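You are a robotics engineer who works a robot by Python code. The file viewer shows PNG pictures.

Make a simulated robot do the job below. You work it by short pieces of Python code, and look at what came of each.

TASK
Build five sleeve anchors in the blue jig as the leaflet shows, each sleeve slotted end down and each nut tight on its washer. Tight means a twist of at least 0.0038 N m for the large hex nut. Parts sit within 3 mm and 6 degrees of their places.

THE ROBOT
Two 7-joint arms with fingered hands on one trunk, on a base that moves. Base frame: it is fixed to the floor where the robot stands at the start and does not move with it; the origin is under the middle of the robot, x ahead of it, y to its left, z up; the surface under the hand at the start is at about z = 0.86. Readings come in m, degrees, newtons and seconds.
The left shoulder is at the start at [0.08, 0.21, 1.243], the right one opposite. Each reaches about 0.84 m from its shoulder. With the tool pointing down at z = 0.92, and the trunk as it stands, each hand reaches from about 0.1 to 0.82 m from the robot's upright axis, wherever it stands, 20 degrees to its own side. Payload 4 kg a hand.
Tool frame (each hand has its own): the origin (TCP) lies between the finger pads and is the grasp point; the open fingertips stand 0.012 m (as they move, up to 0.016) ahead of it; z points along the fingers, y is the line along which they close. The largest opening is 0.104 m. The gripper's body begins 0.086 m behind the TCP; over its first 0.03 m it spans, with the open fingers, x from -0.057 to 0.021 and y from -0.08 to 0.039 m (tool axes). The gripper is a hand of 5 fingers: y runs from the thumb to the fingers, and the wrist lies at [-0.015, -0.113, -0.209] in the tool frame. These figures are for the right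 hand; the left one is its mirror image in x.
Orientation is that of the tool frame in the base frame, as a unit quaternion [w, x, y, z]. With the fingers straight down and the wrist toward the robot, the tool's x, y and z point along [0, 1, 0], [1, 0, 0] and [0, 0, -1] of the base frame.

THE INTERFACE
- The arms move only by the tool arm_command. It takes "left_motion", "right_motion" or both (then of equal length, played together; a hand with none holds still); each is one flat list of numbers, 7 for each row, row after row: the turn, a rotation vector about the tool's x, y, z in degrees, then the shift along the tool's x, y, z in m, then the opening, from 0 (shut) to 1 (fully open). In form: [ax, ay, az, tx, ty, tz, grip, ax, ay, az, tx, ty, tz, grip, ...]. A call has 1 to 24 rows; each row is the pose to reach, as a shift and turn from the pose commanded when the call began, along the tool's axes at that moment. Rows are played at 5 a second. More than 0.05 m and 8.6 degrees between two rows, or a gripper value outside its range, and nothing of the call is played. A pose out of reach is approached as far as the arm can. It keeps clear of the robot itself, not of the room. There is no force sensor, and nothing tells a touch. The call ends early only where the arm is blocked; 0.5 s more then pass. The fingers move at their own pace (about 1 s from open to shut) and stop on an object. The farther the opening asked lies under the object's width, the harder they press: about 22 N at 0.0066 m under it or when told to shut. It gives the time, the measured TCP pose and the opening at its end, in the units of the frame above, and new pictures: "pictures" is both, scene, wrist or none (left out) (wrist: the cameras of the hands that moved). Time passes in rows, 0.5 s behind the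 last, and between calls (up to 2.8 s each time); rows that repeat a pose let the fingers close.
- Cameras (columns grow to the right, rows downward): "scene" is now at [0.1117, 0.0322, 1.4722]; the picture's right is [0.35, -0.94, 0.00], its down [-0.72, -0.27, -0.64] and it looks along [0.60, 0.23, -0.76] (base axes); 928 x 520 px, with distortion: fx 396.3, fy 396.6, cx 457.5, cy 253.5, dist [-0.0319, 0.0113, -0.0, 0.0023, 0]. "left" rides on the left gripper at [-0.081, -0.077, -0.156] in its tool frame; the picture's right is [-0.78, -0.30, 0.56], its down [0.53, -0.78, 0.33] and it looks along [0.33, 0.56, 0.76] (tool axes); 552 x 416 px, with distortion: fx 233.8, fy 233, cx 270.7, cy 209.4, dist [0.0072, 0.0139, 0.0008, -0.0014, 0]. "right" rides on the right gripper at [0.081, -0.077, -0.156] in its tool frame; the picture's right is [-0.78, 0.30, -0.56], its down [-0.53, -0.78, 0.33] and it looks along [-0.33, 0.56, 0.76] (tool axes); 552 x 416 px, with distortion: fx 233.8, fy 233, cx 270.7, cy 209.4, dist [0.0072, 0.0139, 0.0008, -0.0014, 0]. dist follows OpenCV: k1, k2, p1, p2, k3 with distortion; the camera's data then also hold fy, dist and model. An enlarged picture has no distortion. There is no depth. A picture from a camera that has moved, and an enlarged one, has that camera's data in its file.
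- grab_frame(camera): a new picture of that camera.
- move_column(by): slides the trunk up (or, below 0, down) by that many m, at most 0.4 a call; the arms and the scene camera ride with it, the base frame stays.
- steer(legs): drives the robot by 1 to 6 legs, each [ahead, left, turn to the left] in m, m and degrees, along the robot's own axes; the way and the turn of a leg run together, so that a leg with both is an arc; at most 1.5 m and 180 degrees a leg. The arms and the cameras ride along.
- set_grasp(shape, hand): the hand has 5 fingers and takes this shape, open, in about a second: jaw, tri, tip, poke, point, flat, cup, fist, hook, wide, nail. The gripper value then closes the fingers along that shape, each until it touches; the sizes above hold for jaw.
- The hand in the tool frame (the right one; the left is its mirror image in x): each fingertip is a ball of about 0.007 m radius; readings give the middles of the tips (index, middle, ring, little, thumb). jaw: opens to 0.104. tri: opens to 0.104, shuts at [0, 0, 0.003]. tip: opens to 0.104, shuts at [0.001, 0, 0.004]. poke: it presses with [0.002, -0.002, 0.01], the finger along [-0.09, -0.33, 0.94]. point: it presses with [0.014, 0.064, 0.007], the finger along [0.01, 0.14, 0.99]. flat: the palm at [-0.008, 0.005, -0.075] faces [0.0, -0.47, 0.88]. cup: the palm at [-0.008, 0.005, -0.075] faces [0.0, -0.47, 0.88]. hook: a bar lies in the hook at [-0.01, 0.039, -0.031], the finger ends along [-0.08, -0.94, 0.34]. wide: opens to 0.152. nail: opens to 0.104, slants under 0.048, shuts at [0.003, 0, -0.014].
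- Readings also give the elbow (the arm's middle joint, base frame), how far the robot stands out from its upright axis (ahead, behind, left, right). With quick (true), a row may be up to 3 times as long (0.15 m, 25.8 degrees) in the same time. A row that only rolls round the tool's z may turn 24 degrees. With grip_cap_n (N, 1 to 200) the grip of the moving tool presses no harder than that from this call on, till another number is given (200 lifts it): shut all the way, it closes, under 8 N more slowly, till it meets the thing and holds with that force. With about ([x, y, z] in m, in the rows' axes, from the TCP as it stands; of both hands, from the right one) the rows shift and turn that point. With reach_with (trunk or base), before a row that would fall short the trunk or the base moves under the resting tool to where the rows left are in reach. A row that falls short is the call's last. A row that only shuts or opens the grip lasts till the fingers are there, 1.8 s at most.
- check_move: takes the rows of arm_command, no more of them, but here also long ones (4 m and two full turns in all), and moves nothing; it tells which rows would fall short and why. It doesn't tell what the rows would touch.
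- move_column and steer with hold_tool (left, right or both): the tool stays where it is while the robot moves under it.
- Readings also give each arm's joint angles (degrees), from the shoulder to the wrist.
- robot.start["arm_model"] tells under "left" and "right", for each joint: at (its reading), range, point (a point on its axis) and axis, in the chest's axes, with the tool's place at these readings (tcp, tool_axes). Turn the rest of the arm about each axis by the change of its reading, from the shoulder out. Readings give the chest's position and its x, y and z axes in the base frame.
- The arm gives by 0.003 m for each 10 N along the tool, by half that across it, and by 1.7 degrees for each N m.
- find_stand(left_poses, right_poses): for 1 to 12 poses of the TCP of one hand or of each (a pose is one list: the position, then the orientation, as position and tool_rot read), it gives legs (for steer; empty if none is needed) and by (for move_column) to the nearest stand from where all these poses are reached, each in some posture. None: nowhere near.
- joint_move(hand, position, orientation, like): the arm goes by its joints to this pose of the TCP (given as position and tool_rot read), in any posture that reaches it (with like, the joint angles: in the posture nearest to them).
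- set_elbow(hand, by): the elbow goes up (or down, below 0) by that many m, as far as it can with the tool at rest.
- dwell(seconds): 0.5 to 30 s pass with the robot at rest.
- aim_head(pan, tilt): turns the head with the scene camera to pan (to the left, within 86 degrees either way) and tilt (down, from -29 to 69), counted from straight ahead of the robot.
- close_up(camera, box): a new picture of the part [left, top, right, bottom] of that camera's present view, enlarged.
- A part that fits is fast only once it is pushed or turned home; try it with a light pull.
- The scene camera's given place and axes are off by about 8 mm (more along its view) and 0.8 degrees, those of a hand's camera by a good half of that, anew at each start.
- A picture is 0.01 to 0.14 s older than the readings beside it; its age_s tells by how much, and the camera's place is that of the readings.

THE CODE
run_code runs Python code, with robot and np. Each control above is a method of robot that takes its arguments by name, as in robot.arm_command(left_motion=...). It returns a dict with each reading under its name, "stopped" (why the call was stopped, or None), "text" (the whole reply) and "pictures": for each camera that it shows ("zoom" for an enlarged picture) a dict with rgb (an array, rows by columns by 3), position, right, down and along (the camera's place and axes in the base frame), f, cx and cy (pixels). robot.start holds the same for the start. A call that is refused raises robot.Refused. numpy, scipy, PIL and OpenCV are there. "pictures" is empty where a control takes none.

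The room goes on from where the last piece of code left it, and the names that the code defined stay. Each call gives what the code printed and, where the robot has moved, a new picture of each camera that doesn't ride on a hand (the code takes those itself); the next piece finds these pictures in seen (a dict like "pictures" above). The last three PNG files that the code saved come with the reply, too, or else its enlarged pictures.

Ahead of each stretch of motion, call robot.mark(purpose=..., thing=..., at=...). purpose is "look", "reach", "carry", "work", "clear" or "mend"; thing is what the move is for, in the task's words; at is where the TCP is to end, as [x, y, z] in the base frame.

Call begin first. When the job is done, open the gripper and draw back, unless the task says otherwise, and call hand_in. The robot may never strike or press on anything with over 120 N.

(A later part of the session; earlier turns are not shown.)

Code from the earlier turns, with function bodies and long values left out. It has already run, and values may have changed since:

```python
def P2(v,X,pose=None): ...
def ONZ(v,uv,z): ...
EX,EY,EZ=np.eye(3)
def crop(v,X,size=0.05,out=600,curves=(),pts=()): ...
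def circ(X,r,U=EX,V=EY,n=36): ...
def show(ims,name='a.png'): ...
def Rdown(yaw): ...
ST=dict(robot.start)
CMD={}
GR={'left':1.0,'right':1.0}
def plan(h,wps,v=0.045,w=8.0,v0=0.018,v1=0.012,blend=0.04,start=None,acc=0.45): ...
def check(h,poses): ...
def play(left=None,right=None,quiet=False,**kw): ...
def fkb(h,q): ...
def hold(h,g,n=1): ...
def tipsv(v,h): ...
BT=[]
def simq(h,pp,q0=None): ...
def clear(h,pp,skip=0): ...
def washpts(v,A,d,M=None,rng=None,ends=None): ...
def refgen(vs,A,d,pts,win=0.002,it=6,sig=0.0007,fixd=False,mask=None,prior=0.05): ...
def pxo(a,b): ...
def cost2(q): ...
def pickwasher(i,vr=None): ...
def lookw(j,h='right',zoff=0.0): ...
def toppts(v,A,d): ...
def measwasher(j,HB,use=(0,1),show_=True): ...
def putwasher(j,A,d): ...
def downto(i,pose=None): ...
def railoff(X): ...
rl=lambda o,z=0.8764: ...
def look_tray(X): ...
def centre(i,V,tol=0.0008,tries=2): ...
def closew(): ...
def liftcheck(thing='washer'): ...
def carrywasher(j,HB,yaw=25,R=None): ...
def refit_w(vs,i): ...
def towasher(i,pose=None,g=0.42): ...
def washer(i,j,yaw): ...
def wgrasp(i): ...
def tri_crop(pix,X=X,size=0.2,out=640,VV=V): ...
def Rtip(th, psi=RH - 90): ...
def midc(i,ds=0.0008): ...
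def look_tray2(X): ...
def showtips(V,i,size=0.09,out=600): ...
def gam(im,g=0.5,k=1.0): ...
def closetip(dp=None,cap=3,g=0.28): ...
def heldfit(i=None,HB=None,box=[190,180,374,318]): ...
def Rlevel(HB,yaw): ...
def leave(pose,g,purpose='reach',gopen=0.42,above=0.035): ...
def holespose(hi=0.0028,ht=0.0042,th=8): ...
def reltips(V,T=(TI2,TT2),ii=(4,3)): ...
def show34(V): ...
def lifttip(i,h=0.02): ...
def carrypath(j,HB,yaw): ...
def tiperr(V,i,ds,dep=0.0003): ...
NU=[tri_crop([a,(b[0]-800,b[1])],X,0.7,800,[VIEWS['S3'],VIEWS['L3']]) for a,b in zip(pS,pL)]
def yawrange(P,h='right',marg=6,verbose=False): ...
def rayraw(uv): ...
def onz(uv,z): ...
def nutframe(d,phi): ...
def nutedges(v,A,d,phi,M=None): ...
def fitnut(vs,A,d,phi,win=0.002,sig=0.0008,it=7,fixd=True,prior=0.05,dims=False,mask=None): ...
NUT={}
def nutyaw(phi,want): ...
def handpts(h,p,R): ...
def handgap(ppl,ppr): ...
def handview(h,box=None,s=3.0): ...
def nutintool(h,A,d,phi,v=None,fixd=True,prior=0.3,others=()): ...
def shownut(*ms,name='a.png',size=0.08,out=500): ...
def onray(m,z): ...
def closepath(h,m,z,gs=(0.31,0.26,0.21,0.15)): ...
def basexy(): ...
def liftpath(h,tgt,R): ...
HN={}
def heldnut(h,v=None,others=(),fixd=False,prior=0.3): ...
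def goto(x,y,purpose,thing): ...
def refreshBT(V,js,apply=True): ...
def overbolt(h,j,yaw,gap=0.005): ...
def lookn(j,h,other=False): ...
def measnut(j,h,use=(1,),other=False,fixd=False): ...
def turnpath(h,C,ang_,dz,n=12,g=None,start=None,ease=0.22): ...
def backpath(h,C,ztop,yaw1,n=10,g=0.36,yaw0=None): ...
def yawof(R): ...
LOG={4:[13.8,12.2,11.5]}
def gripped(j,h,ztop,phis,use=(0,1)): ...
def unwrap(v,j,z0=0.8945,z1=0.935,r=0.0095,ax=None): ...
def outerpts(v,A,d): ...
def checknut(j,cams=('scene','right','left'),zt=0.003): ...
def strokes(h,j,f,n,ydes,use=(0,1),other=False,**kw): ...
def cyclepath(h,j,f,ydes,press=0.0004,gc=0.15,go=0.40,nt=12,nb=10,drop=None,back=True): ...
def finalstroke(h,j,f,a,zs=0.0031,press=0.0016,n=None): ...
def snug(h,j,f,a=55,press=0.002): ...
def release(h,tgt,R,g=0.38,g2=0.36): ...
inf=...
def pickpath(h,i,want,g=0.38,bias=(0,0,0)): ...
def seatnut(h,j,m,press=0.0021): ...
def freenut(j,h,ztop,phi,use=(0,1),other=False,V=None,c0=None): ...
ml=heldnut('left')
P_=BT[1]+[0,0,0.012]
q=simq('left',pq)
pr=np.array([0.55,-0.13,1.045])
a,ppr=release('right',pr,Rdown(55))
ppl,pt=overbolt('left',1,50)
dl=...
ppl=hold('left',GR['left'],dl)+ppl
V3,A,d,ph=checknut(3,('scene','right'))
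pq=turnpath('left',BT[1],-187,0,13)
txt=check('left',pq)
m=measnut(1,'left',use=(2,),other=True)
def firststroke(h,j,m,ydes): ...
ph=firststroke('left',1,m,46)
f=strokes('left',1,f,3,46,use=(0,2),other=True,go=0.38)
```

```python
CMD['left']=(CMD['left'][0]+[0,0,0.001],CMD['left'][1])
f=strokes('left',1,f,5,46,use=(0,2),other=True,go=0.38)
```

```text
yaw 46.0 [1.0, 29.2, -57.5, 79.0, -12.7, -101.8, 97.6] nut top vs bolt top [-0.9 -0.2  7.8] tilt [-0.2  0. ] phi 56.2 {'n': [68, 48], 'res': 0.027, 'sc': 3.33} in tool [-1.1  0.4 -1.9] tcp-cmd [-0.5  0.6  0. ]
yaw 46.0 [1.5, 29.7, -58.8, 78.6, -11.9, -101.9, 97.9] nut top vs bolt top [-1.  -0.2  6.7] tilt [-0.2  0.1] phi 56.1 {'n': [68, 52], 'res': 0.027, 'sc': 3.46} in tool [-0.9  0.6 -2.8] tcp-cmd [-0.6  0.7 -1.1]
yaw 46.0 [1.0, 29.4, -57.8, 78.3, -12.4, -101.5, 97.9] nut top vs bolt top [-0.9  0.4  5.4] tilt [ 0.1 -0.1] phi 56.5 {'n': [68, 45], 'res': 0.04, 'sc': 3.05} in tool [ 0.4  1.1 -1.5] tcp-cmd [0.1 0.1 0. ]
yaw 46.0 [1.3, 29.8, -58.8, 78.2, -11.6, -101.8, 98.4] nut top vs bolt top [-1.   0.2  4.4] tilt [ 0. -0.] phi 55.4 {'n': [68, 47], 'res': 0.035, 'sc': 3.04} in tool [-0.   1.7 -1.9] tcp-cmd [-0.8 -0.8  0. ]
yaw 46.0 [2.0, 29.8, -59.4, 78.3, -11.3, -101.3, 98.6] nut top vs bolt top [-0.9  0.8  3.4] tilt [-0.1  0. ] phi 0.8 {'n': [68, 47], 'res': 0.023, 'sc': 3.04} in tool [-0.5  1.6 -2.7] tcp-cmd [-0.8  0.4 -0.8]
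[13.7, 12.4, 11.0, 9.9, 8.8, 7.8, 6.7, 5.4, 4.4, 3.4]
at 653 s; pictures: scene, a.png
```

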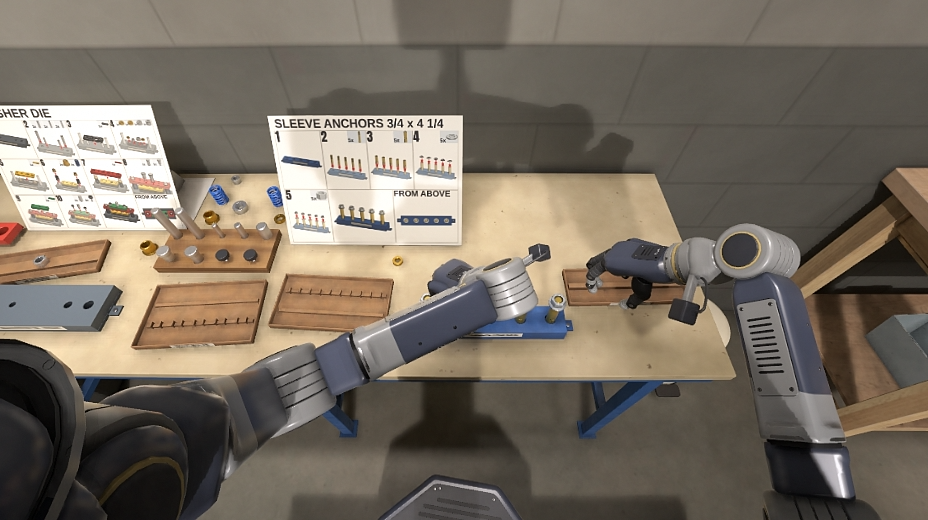

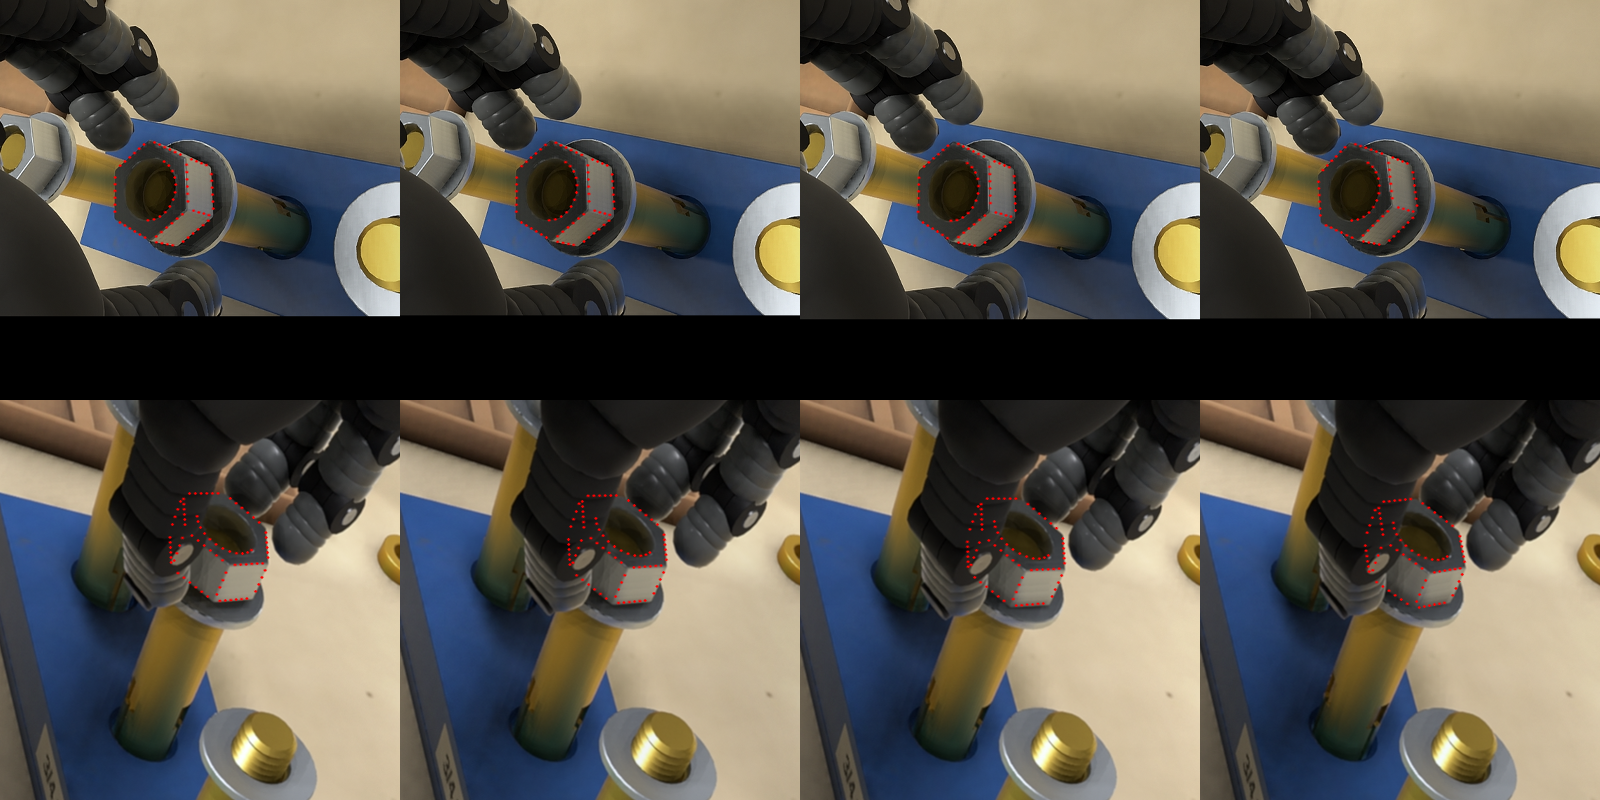

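```python
f0=f;finalstroke('left',1,f,100,press=0.0024)
V=lookn(1,'left',True);ax=f['A'][:2]
print('tcp z',(tipsv(V[0],'left')[1][2]-BT[1][2])*1000,(CMD['left'][0][2]-BT[1][2])*1000)
show([[unwrap(f0['V'][0],1,ax=ax),unwrap(f0['V'][2],1,ax=ax)],[unwrap(V[1],1,ax=ax),unwrap(V[2],1,ax=ax)]],'b.png')
show([crop(v,BT[1]-[0,0,0.02],0.12,550) for v in V])
```

```text
left t 654.7 p [0.5466 0.1309 0.9759] off mm [0.8 1.5 0. ] deg [-0.22 -0.43  0.25] grip 0.022 q [48.2, 40.5, -92.2, 88.4, 47.7, -50.4, -12.4]
tcp z 0.530673981236518 0.1893773558400147
at 655 s; pictures: scene, b.png, a.png
```

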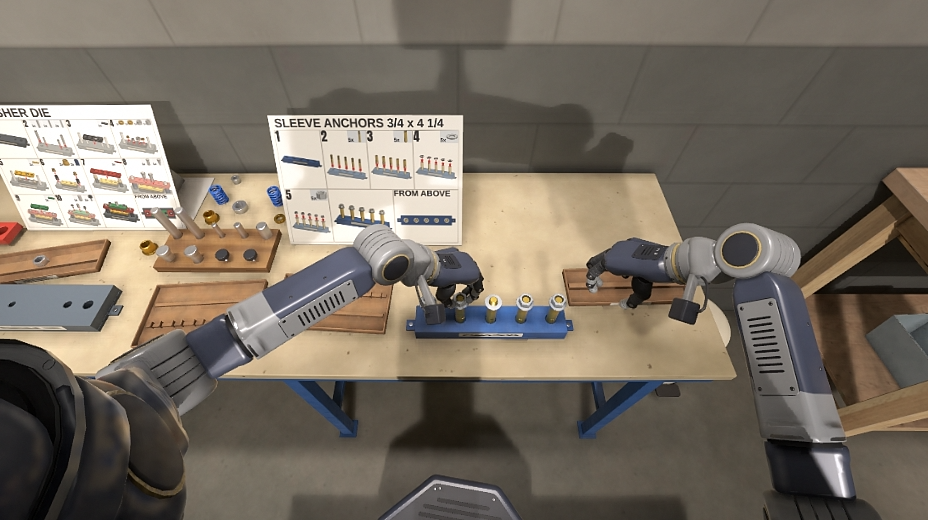

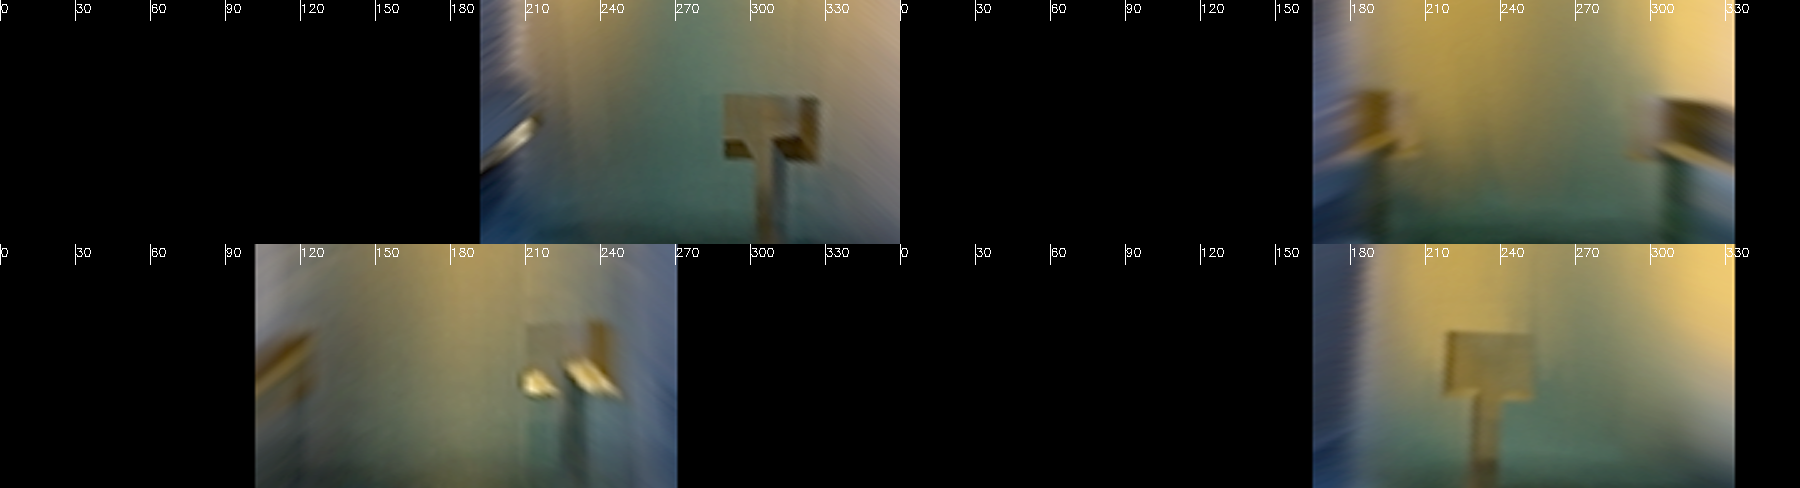

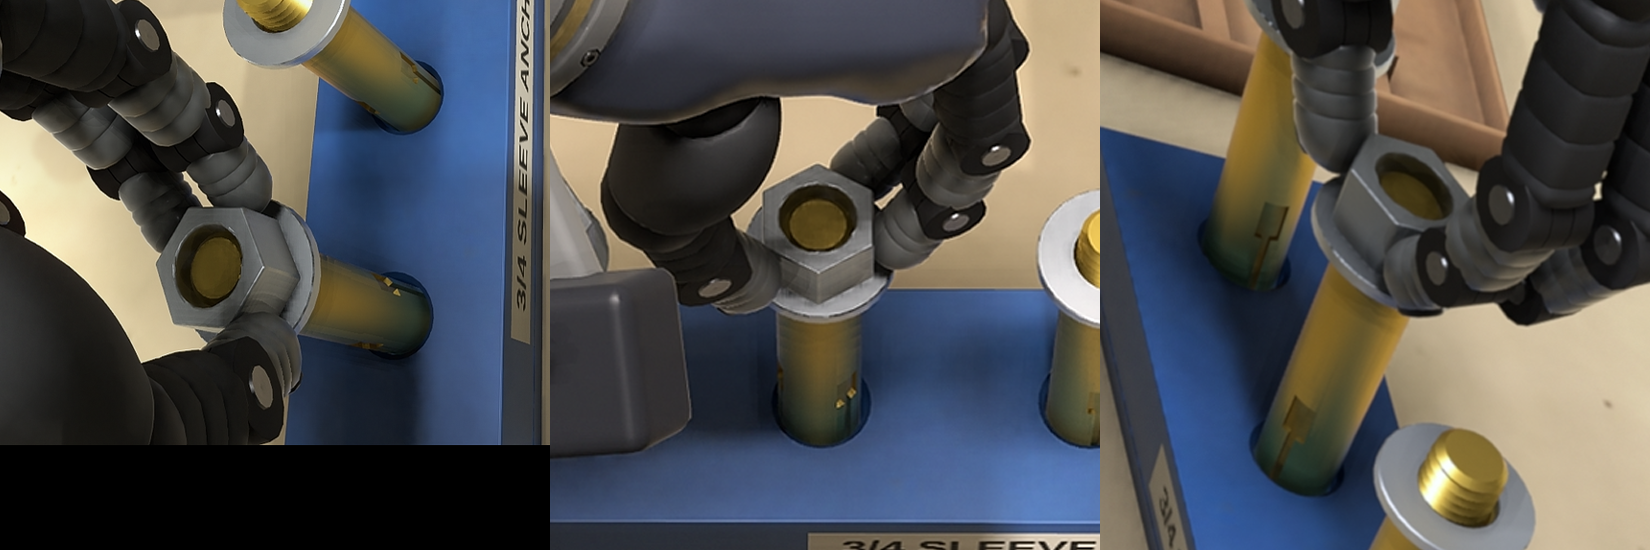

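```python
bs=basexy();pl=bs+[0.455,0.21,1.05]
a,b=release('left',pl,Rdown(-38));print(len(b),clear('left',b,3),check('left',b)[:25])
robot.mark(purpose='clear',thing='hex nut',at=list(pl));play(left=a+b)
ims=[]
for j in(0,1,3,4):
    Vj,A,d,ph=checknut(j,('scene','right','left'));ims.append(crop(Vj[0],BT[j]-[0,0,0.02],0.12,400,[nutedges(Vj[0],A,d,ph)[0]]))
show(ims,'b.png');print(ST['stands out'])
assert ST['stands out'][2]<0.48
V=goto(0.055,0.93,'reach','hex nut')
A,d,ph,inf=fitnut(V[1:],*NUT[2]);print(((A-NUT[2][0])*1000).round(1),round(ph%60,1),inf);NUT[2]=(A,EZ,ph)
show([crop(v,NU[2],0.15,400,[nutedges(v,*NUT[2])[0]]) for v in V])
```

```text
9 {'bolts': 0.01, 'leaf': 0.235, 'table': 0.166} every row is in reach
lef
left t 658.8 p [0.5287 0.3011 1.05  ] off mm [-0.5 -0.9 -0. ] deg [-0.11 -0.31 -0.05] grip 0.0406 q [81.4, 47.4, -94.3, 104.5, 57.3, -60.5, -16.2]
0 nut top vs bolt top [-0.8  0.3  2.9] tilt [ 0.2 -0.1] phi 9.3 {'n': [74, 52, 66], 'res': 0.029, 'sc': 3.66}
1 nut top vs bolt top [-0.7  1.   3. ] tilt [ 0.1 -0.4] phi 36.6 {'n': [68, 57, 64], 'res': 0.032, 'sc': 3.9}
3 nut top vs bolt top [-1.   0.5  2.9] tilt [-0.  -0.1] phi 57.8 {'n': [74, 55, 64], 'res': 0.027, 'sc': 3.34}
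4 nut top vs bolt top [-0.6 -0.1  2.9] tilt [-0.3 -0.5] phi 2.6 {'n': [64, 63, 16], 'res': 0.028, 'sc': 3.61}
[0.547, 0.27, 0.508, 0.42]
Traceback (most recent call last):
  File "code195", line 8, in <module>
    assert ST['stands out'][2]<0.48
           ^^^^^^^^^^^^^^^^^^^^^^^^
AssertionError
at 659 s; pictures: scene, b.png
```

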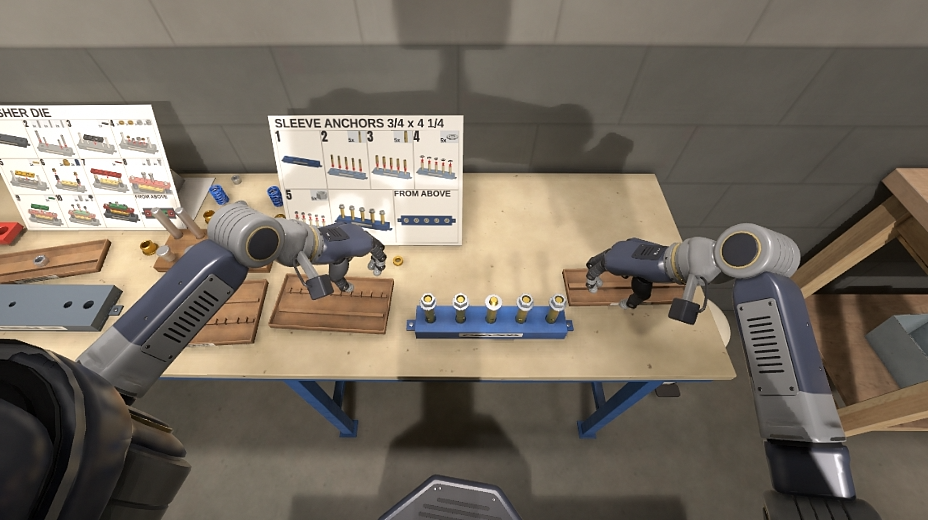

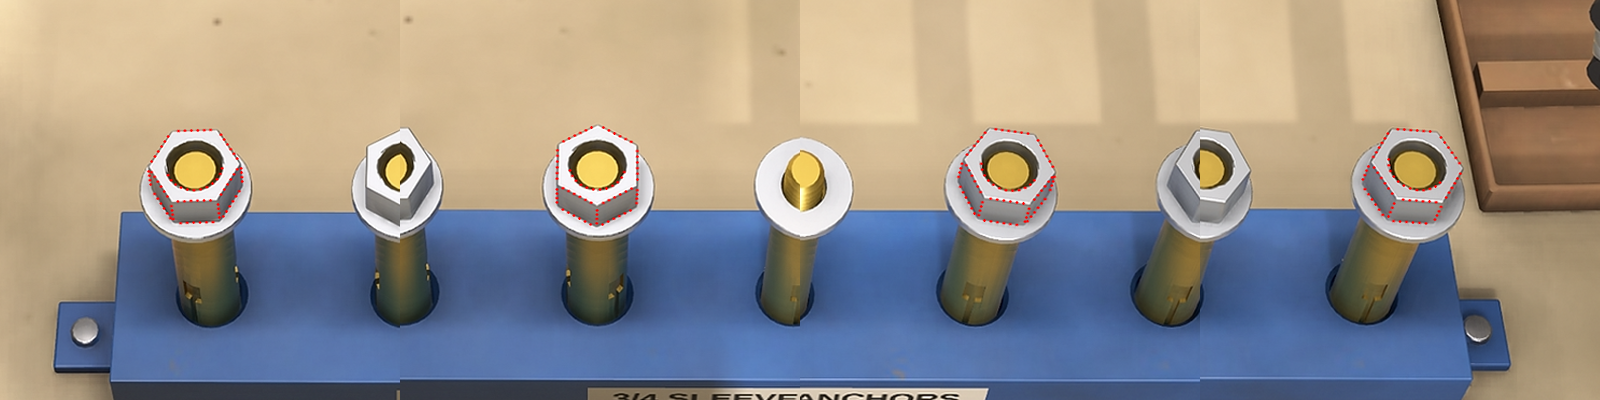

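```python
V=goto(0.05,0.875,'reach','hex nut')
A,d,ph,inf=fitnut(V[1:],*NUT[2]);print(((A-NUT[2][0])*1000).round(1),round(ph%60,1),inf)
show([crop(v,NU[2],0.15,400,[nutedges(v,A,d,ph)[0]]) for v in V[1:]])
for w in(22,-38):
    ppl,pgl,Rl=pickpath('left',2,w);q=simq('left',ppl);print(w,q[-1].round(),max(fkb('left',x)[2][3][1] for x in q).round(3),check('left',ppl)[:25])
```

```text
None [0.0526, 0.8747, -1.9] t 663.4
S236 matched 41
S236 blobs 21; scene [ 6.  -0.2 -4.3] [ 0.55 -0.46 -0.68] sd [0.1 0.2 0.2]
left [ 0.1 -5.7 10.3] [ 0.28  0.31 -0.01] sd [0.1 0.1 0.1]
right [ 3.3  1.5 -5. ] [ 0.21 -0.64 -0.17] sd [0.1 0.1 0.1]
{'table': (0.8604, 0.0001), 'hole': (0.8945, 0.0002)} {0: ([-0.3, -0.1], -0.01), 7: ([0.1, 0.5], -0.0)}
R236 25 med mm 0.09 dv [-0.   -0.13 -0.36] [-0.048 -0.003 -0.017]
L236 15 med mm 0.08 dv [ 0.25  0.31 -0.03] [ 0.034 -0.034  0.027]
S236 60 med mm 0.05 dv [-0.24 -0.18  0.12] [-0.01   0.017 -0.008]
[-9.3 -6.3 17.3] 22.0 {'n': [22, 59], 'res': 0.048, 'sc': 1.85}
22 [ 64.  24. -81.  73.  -3. -50.  48.] 1.293 every row is in reach
lef
-38 [ 64.  41. -86.  59.  75. -42. -52.] 1.296 every row is in reach
lef
at 663 s; pictures: scene, a.png
```

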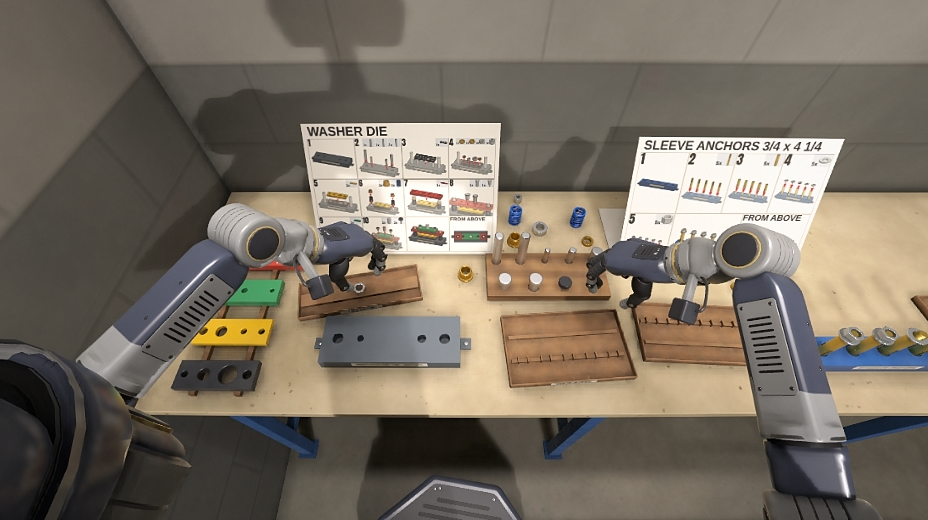

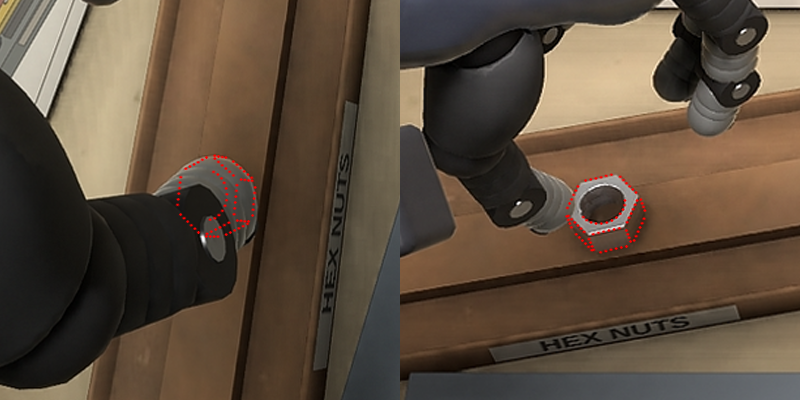

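```python
print((ONZ(V[2],P2(V[2],A),NUT[2][0][2])-NUT[2][0])*1000)
ppl,pgl,Rl=pickpath('left',2,22,bias=(0,0,-0.0005))
robot.mark(purpose='reach',thing='hex nut',at=list(pgl));play(left=ppl)
ml=nutintool('left',*NUT[2]);shownut(ml);A=onray(ml,NUT[2][0][2]);print((ml['R'].T@(A-ml['p'])*1000).round(1))
```

```text
[ 0.2583 -0.0673  0.    ]
left t 666.4 p [0.5771 1.1409 0.8842] off mm [0.1 0.6 0.6] deg [-0.16 -0.03  0.09] grip 0.0406 q [64.0, 23.2, -81.0, 73.6, -3.3, -49.8, 47.3]
left nut in tool [-1.7  0.3 -2.5] axis [-0.1 -0. ] spin -0.0 {'n': [61], 'res': 0.026, 'sc': 3.63} width 0.0406
[-1.3  0.5 -1.9]
at 666 s; pictures: scene, a.png
```

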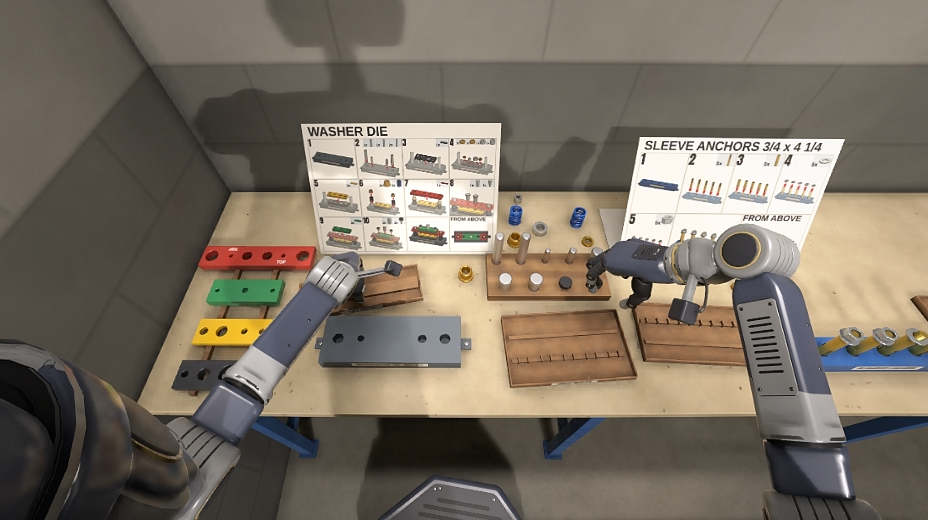

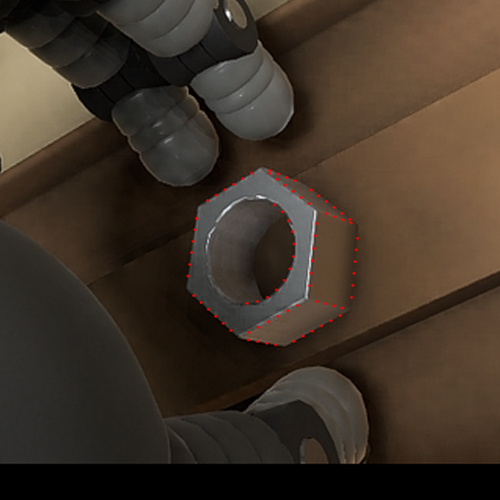

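```python
play(left=hold('left',0.15),grip_cap_n=6)
ml=nutintool('left',*NUT[2]);HN['left']=(ml['R'].T@(onray(ml,NUT[2][0][2])-ml['p']),ml['R'].T@nutframe(ml['d'],ml['phi']))
assert 0.017<ST['left_grip_width']<0.026
bs=basexy();pl=bs+[0.475,0.13,1.05];ppl=liftpath('left',pl,Rdown(25));print(handgap(ppl,hold('right',0.38)),check('left',ppl)[:25])
robot.mark(purpose='carry',thing='hex nut',at=list(pl));play(left=ppl)
ml=heldnut('left');assert ml['inf']['sc']>2.5 and ml['t'][2]<0.0012;HN['left']=(ml['t'],ml['R'].T@nutframe(ml['d'],ml['phi']))
V=goto(0.085,-0.015,'carry','hex nut')
ml=heldnut('left',V[1]);HN['left']=(ml['t'],ml['R'].T@nutframe(ml['d'],ml['phi']))
refreshBT([V[0],V[1]],(2,),False)
show([crop(v,BT[2],0.2,500,[circ(BT[2],0.0066)]) for v in V])
P_=BT[2]+[0,0,0.012];pq=plan('left',[(P_,Rdown(48))])+[(P_,Rdown(y),0.15) for y in np.linspace(48,-139,13)[1:]]
q=simq('left',pq);print(q[-13].round(),q[-1].round(),check('left',pq)[:30],handgap(pq,hold('right',0.38)))
```

```text
left t 667.5 p [0.577  1.1411 0.8847] off mm [-0.   0.8  1.1] deg [-0.16 -0.03  0.09] grip 0.0214 q [64.1, 23.2, -81.0, 73.7, -3.3, -49.9, 47.2]
left nut in tool [-2.5  1.9 -1.5] axis [-0.1 -0. ] spin -6.0 {'n': [57], 'res': 0.041, 'sc': 3.16} width 0.0214
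0.189 every row is in reach
lef
left t 670.3 p [0.5283 1.005  1.049 ] off mm [ 0.7  0.2 -1. ] deg [-0.   -0.    0.16] grip 0.0206 q [40.7, 26.5, -76.3, 105.0, -7.6, -94.4, 63.4]
left nut in tool [-3.   1.  -2.5] axis [0.6 1.5] spin -7.6 {'n': [67], 'res': 0.03, 'sc': 3.2} width 0.0206
None [0.0774, -0.015, -3.1] t 675.5
S240 matched 53
S240 blobs 30; scene [ 6.  -0.2 -4.3] [ 0.55 -0.46 -0.68] sd [0.1 0.2 0.2]
left [ 0.1 -5.6 10.3] [ 0.28  0.31 -0.01] sd [0.1 0.1 0.1]
right [ 3.3  1.5 -5. ] [ 0.21 -0.64 -0.17] sd [0.1 0.1 0.1]
{'table': (0.8604, 0.0001), 'hole': (0.8945, 0.0002)} {0: ([-0.3, -0.1], -0.01), 8: ([-0.4, 0.4], 0.03)}
R240 35 med mm 0.09 dv [ 0.05  0.48 -0.79] [0.061 0.04  0.038]
L240 68 med mm 0.06 dv [-0.34 -0.21 -0.34] [-0.082  0.034 -0.046]
S240 83 med mm 0.05 dv [ 0.29 -0.27 -0.02] [-0.008  0.02  -0.015]
left nut in tool [-3.1  0.7 -2.1] axis [0.1 0.3] spin -7.3 {'n': [63], 'res': 0.026, 'sc': 3.49} width 0.0206
2 [-0.2  0.6 -0.8] {'n': [19, 36], 'res': 0.026, 'sc': 4.03}
[  14.   29.  -65.   84.  -11. -102.   96.] [  22.   63.  -88.   48.  103.  -87. -114.] every row is in reach
left fin 0.118
at 675 s; pictures: scene, a.png
```

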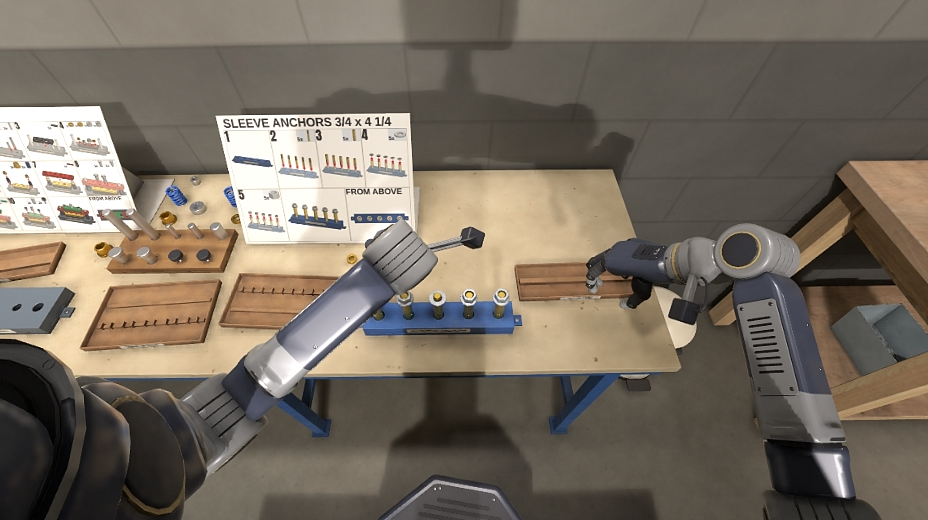

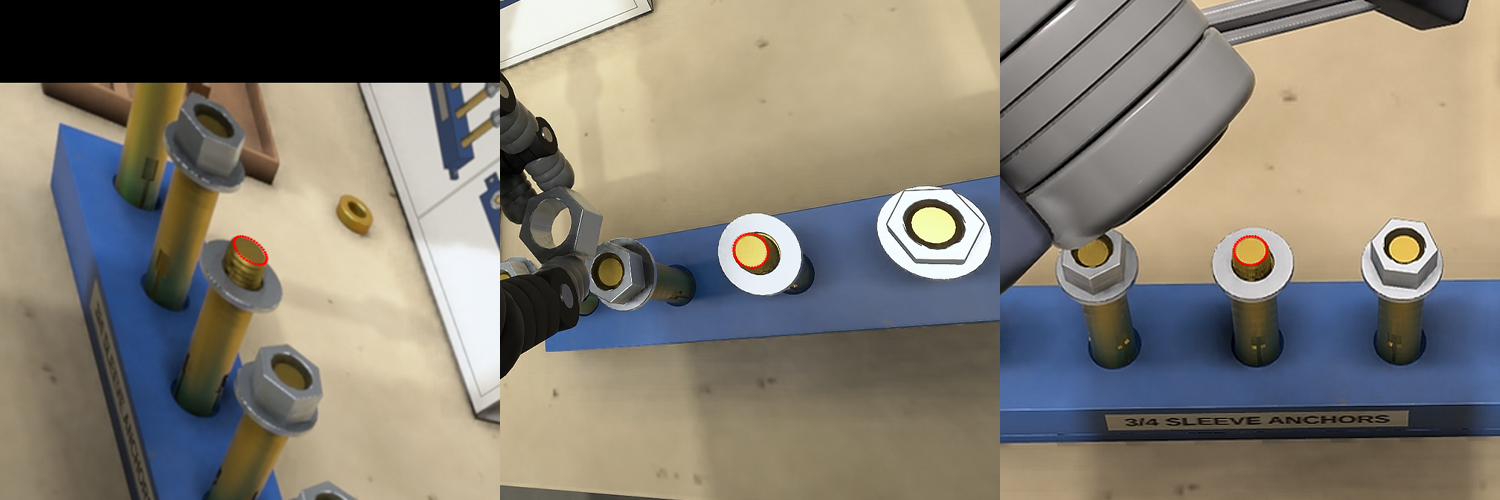

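```python
refreshBT(V,(2,),False)
pp,pt=overbolt('left',2,46);print(len(pp),check('left',pp)[:30])
robot.mark(purpose='carry',thing='hex nut',at=list(pt));play(left=pp)
m=measnut(2,'left',use=(2,),other=True)
```

```text
2 [ 0.1  0.4 -0.5] {'n': [19, 36, 34], 'res': 0.032, 'sc': 4.13}
8 every row is in reach
left fin
left t 678.1 p [0.55   0.0685 0.9923] off mm [-1.6  0.3  0.3] deg [-0.17  0.19 -0.13] grip 0.0198 q [16.0, 28.3, -66.6, 86.5, -11.0, -102.2, 93.7]
left nut in tool [-3.2  0.8 -1.9] axis [ 1.  -0.7] spin -7.1 {'n': [72, 37], 'res': 0.03, 'sc': 3.01} width 0.0198
bottom vs bolt top [-1.1 -0.5  4.3] tilt [-1.   0.4] phi 38.8
at 678 s; pictures: scene, a.png
```

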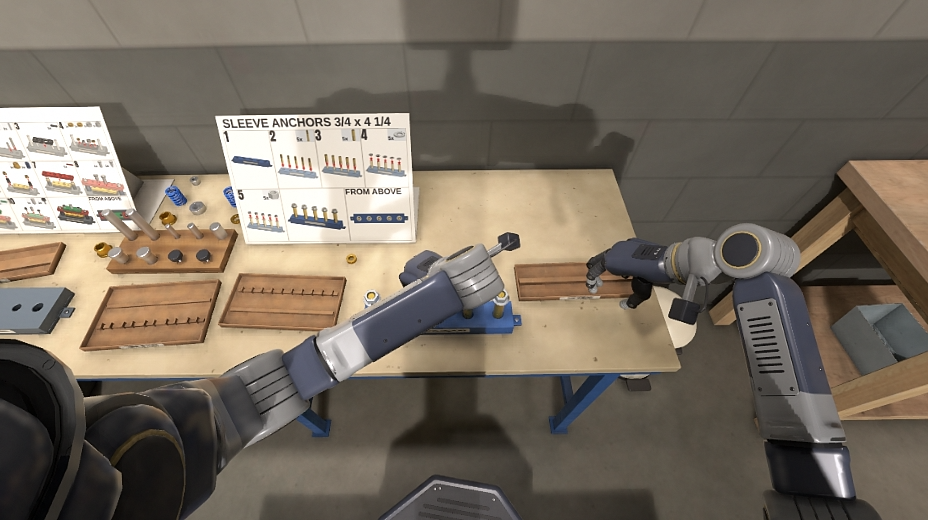

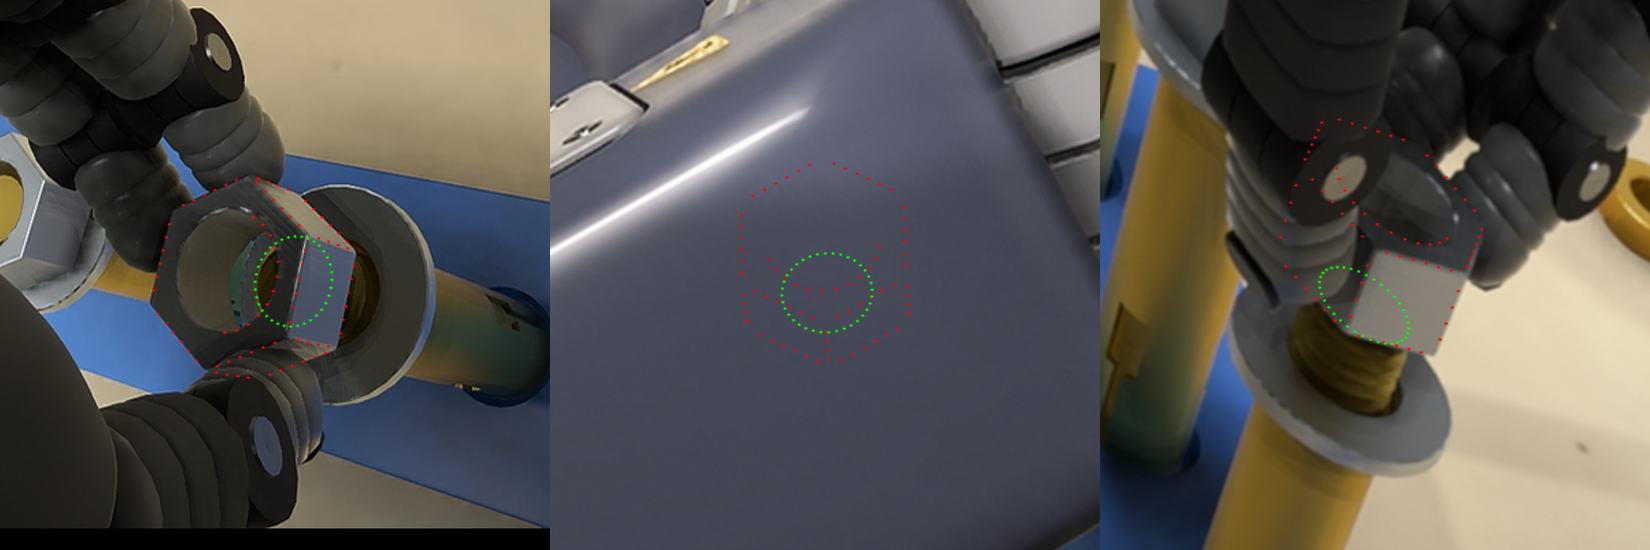

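```python
seatnut('left',2,m)
m=measnut(2,'left',use=(2,),other=True);print('tcp vs cmd',((m['p']-CMD['left'][0])*1000).round(1))
```

```text
left t 679.2 p [0.5518 0.0681 0.9869] off mm [ 0.7 -0.1  1.8] deg [-0.11  0.04 -0.14] grip 0.0199 q [16.1, 28.0, -66.7, 85.6, -11.3, -101.1, 94.0]
left nut in tool [-3.3  0.8 -2.8] axis [ 0.9 -0.1] spin -8.1 {'n': [71, 39], 'res': 0.029, 'sc': 3.07} width 0.0199
bottom vs bolt top [-0.2 -0.4  0.6] tilt [-0.6  0.8] phi 37.8
tcp vs cmd [ 0.1 -0.2  1.7]
at 679 s; pictures: scene, a.png
```

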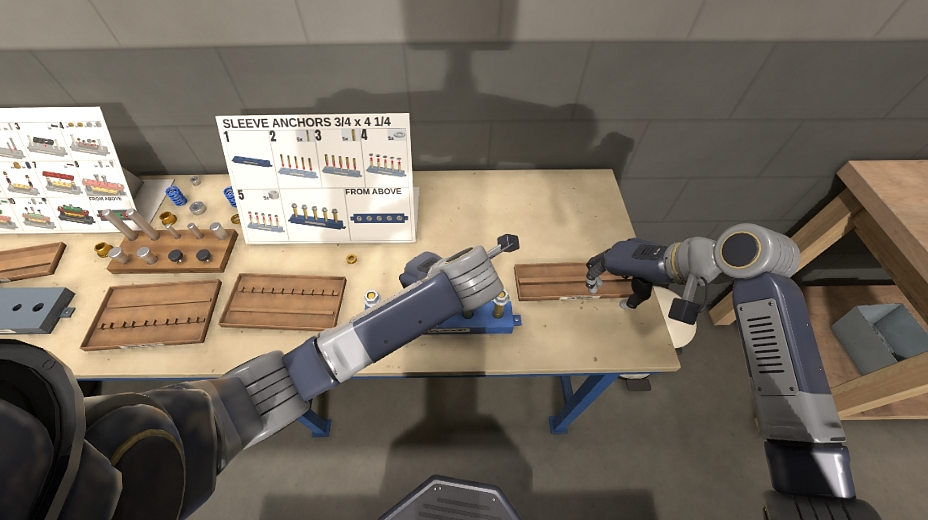

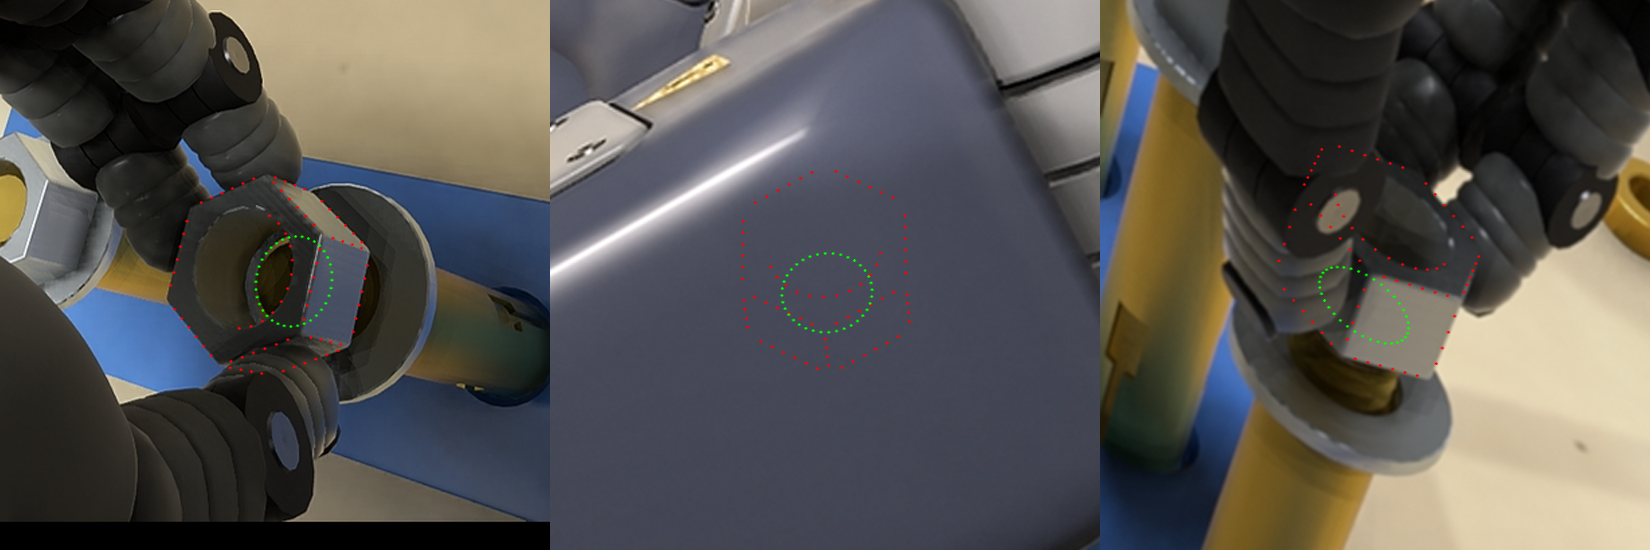

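```python
ph=firststroke('left',2,m,46)
f=freenut(2,'left',BT[2][2]+0.0125,ph,use=(0,2),other=True);LOG[2]=[13.8,float(round((f['A'][2]-BT[2][2])*1000,1))]
assert LOG[2][-1]<13.1 and np.linalg.norm(f['A'][:2]-BT[2][:2])<0.002
f=strokes('left',2,f,3,46,use=(0,2),other=True,go=0.38)
```

```text
left t 685.4 p [0.5551 0.0659 0.9881] off mm [ 1.4 -0.1  1.5] deg [-0.19 -0.17 -0.14] grip 0.0391 q [13.9, 27.6, -63.8, 84.8, -12.5, -100.9, 93.1]
nut top vs bolt top [-0.8 -0.5 12.9] tilt [-0.3  0.6] phi 34.8 {'n': [74, 42], 'res': 0.019, 'sc': 3.59} in tool [ 0.7 -0.6 -1.7] tcp-cmd [ 0.7 -0.   0.4]
yaw 46.0 [14.0, 27.7, -64.4, 84.8, -12.3, -101.1, 93.7] nut top vs bolt top [-0.3  0.3 11.4] tilt [-0.4  0.3] phi 12.4 {'n': [66, 49], 'res': 0.035, 'sc': 3.57} in tool [ 1.4  1.4 -0.2] tcp-cmd [ 1.1 -0.6  1.1]
yaw 46.0 [14.6, 28.2, -65.7, 84.3, -11.4, -100.8, 94.6] nut top vs bolt top [-0.6 -0.1 10.5] tilt [-0.5  0.4] phi 8.1 {'n': [67, 46], 'res': 0.021, 'sc': 3.55} in tool [ 1.3  0.8 -1.9] tcp-cmd [ 0.6 -1.3  0.1]
yaw 46.0 [15.0, 28.2, -66.3, 84.4, -11.5, -100.5, 95.0] nut top vs bolt top [-0.6  0.1  9.3] tilt [-0.7  0.3] phi 9.1 {'n': [68, 48], 'res': 0.023, 'sc': 3.65} in tool [ 1.6  0.9 -0.6] tcp-cmd [ 1.1 -1.   1. ]
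[13.8, 12.9, 11.4, 10.5, 9.3]
at 705 s; pictures: scene, a.png
```

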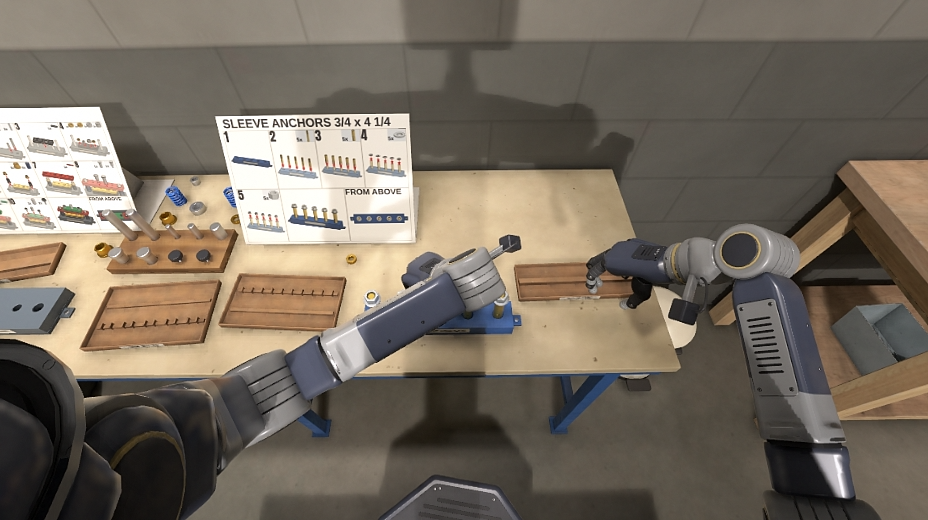

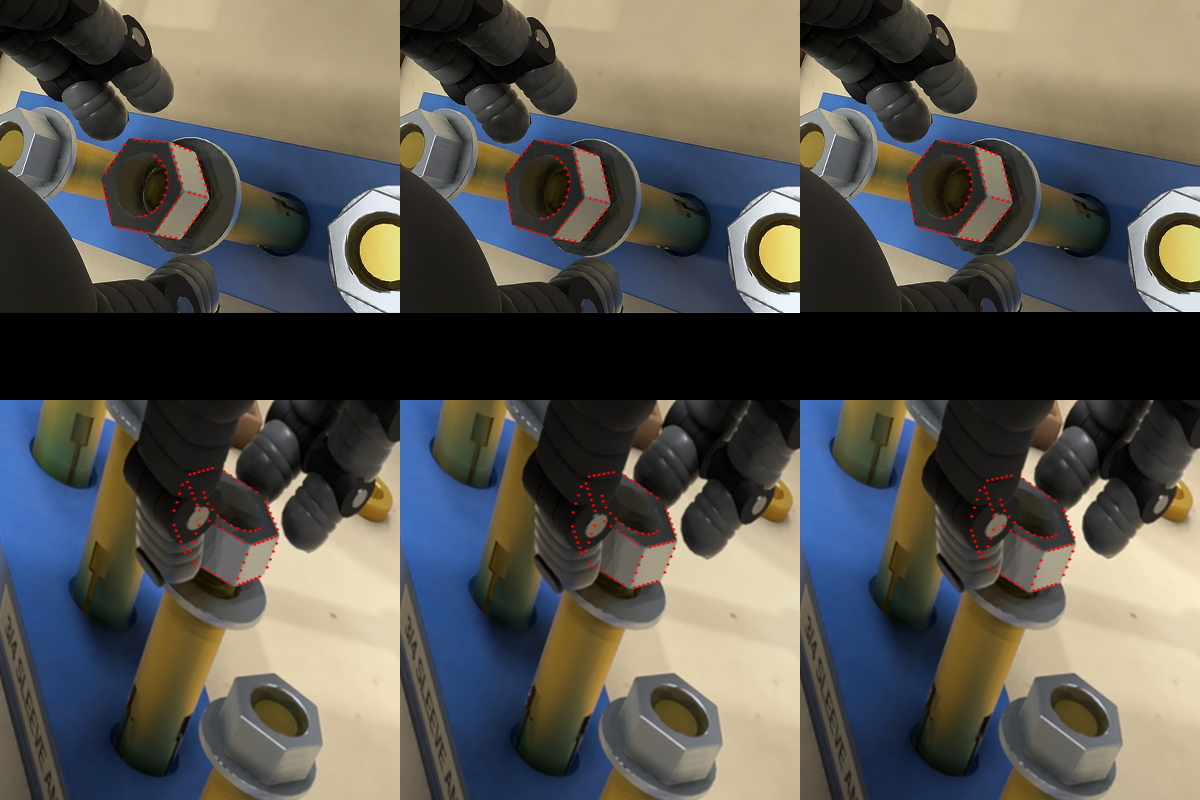

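```python
CMD['left']=(CMD['left'][0]+[0.0007,-0.0007,0.0004],CMD['left'][1])
f=strokes('left',2,f,5,46,use=(0,2),other=True,go=0.38)
```

```text
yaw 46.0 [15.3, 27.8, -66.2, 84.6, -11.6, -100.5, 94.5] nut top vs bolt top [-0.7 -0.1  8.3] tilt [-0.3  0.3] phi 5.8 {'n': [68, 51], 'res': 0.024, 'sc': 3.68} in tool [-0.2  1.2 -1.5] tcp-cmd [-0.5 -0.3  0.4]
yaw 46.0 [15.7, 28.2, -67.2, 84.3, -11.3, -100.3, 95.3] nut top vs bolt top [-0.8 -0.   7.1] tilt [-0.5  0.1] phi 0.2 {'n': [68, 47], 'res': 0.026, 'sc': 3.54} in tool [-0.   0.2 -1.5] tcp-cmd [0.3 0.5 0.2]
yaw 46.0 [15.1, 27.7, -66.1, 84.2, -11.7, -100.1, 94.5] nut top vs bolt top [-0.3  0.4  5.6] tilt [-0.   0.2] phi 59.6 {'n': [68, 48], 'res': 0.024, 'sc': 3.48} in tool [-0.6  1.3 -0.8] tcp-cmd [-0.4  0.5  0.6]
yaw 46.0 [15.2, 27.8, -66.7, 83.8, -12.0, -99.9, 95.3] nut top vs bolt top [-0.6  0.3  4.7] tilt [-0.3  0.1] phi 5.0 {'n': [68, 46], 'res': 0.023, 'sc': 3.37} in tool [ 0.3  0.7 -1.5] tcp-cmd [ 0.  -0.3  0.5]
yaw 46.0 [14.6, 27.2, -65.3, 83.7, -12.8, -99.6, 94.5] nut top vs bolt top [-0.6  1.   3.5] tilt [-0.4  0.2] phi 6.5 {'n': [68, 43], 'res': 0.023, 'sc': 3.19} in tool [ 1.3  1.  -0.3] tcp-cmd [ 0.8 -0.3  1.4]
[13.8, 12.9, 11.4, 10.5, 9.3, 8.3, 7.1, 5.6, 4.7, 3.5]
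at 739 s; pictures: scene, a.png
```

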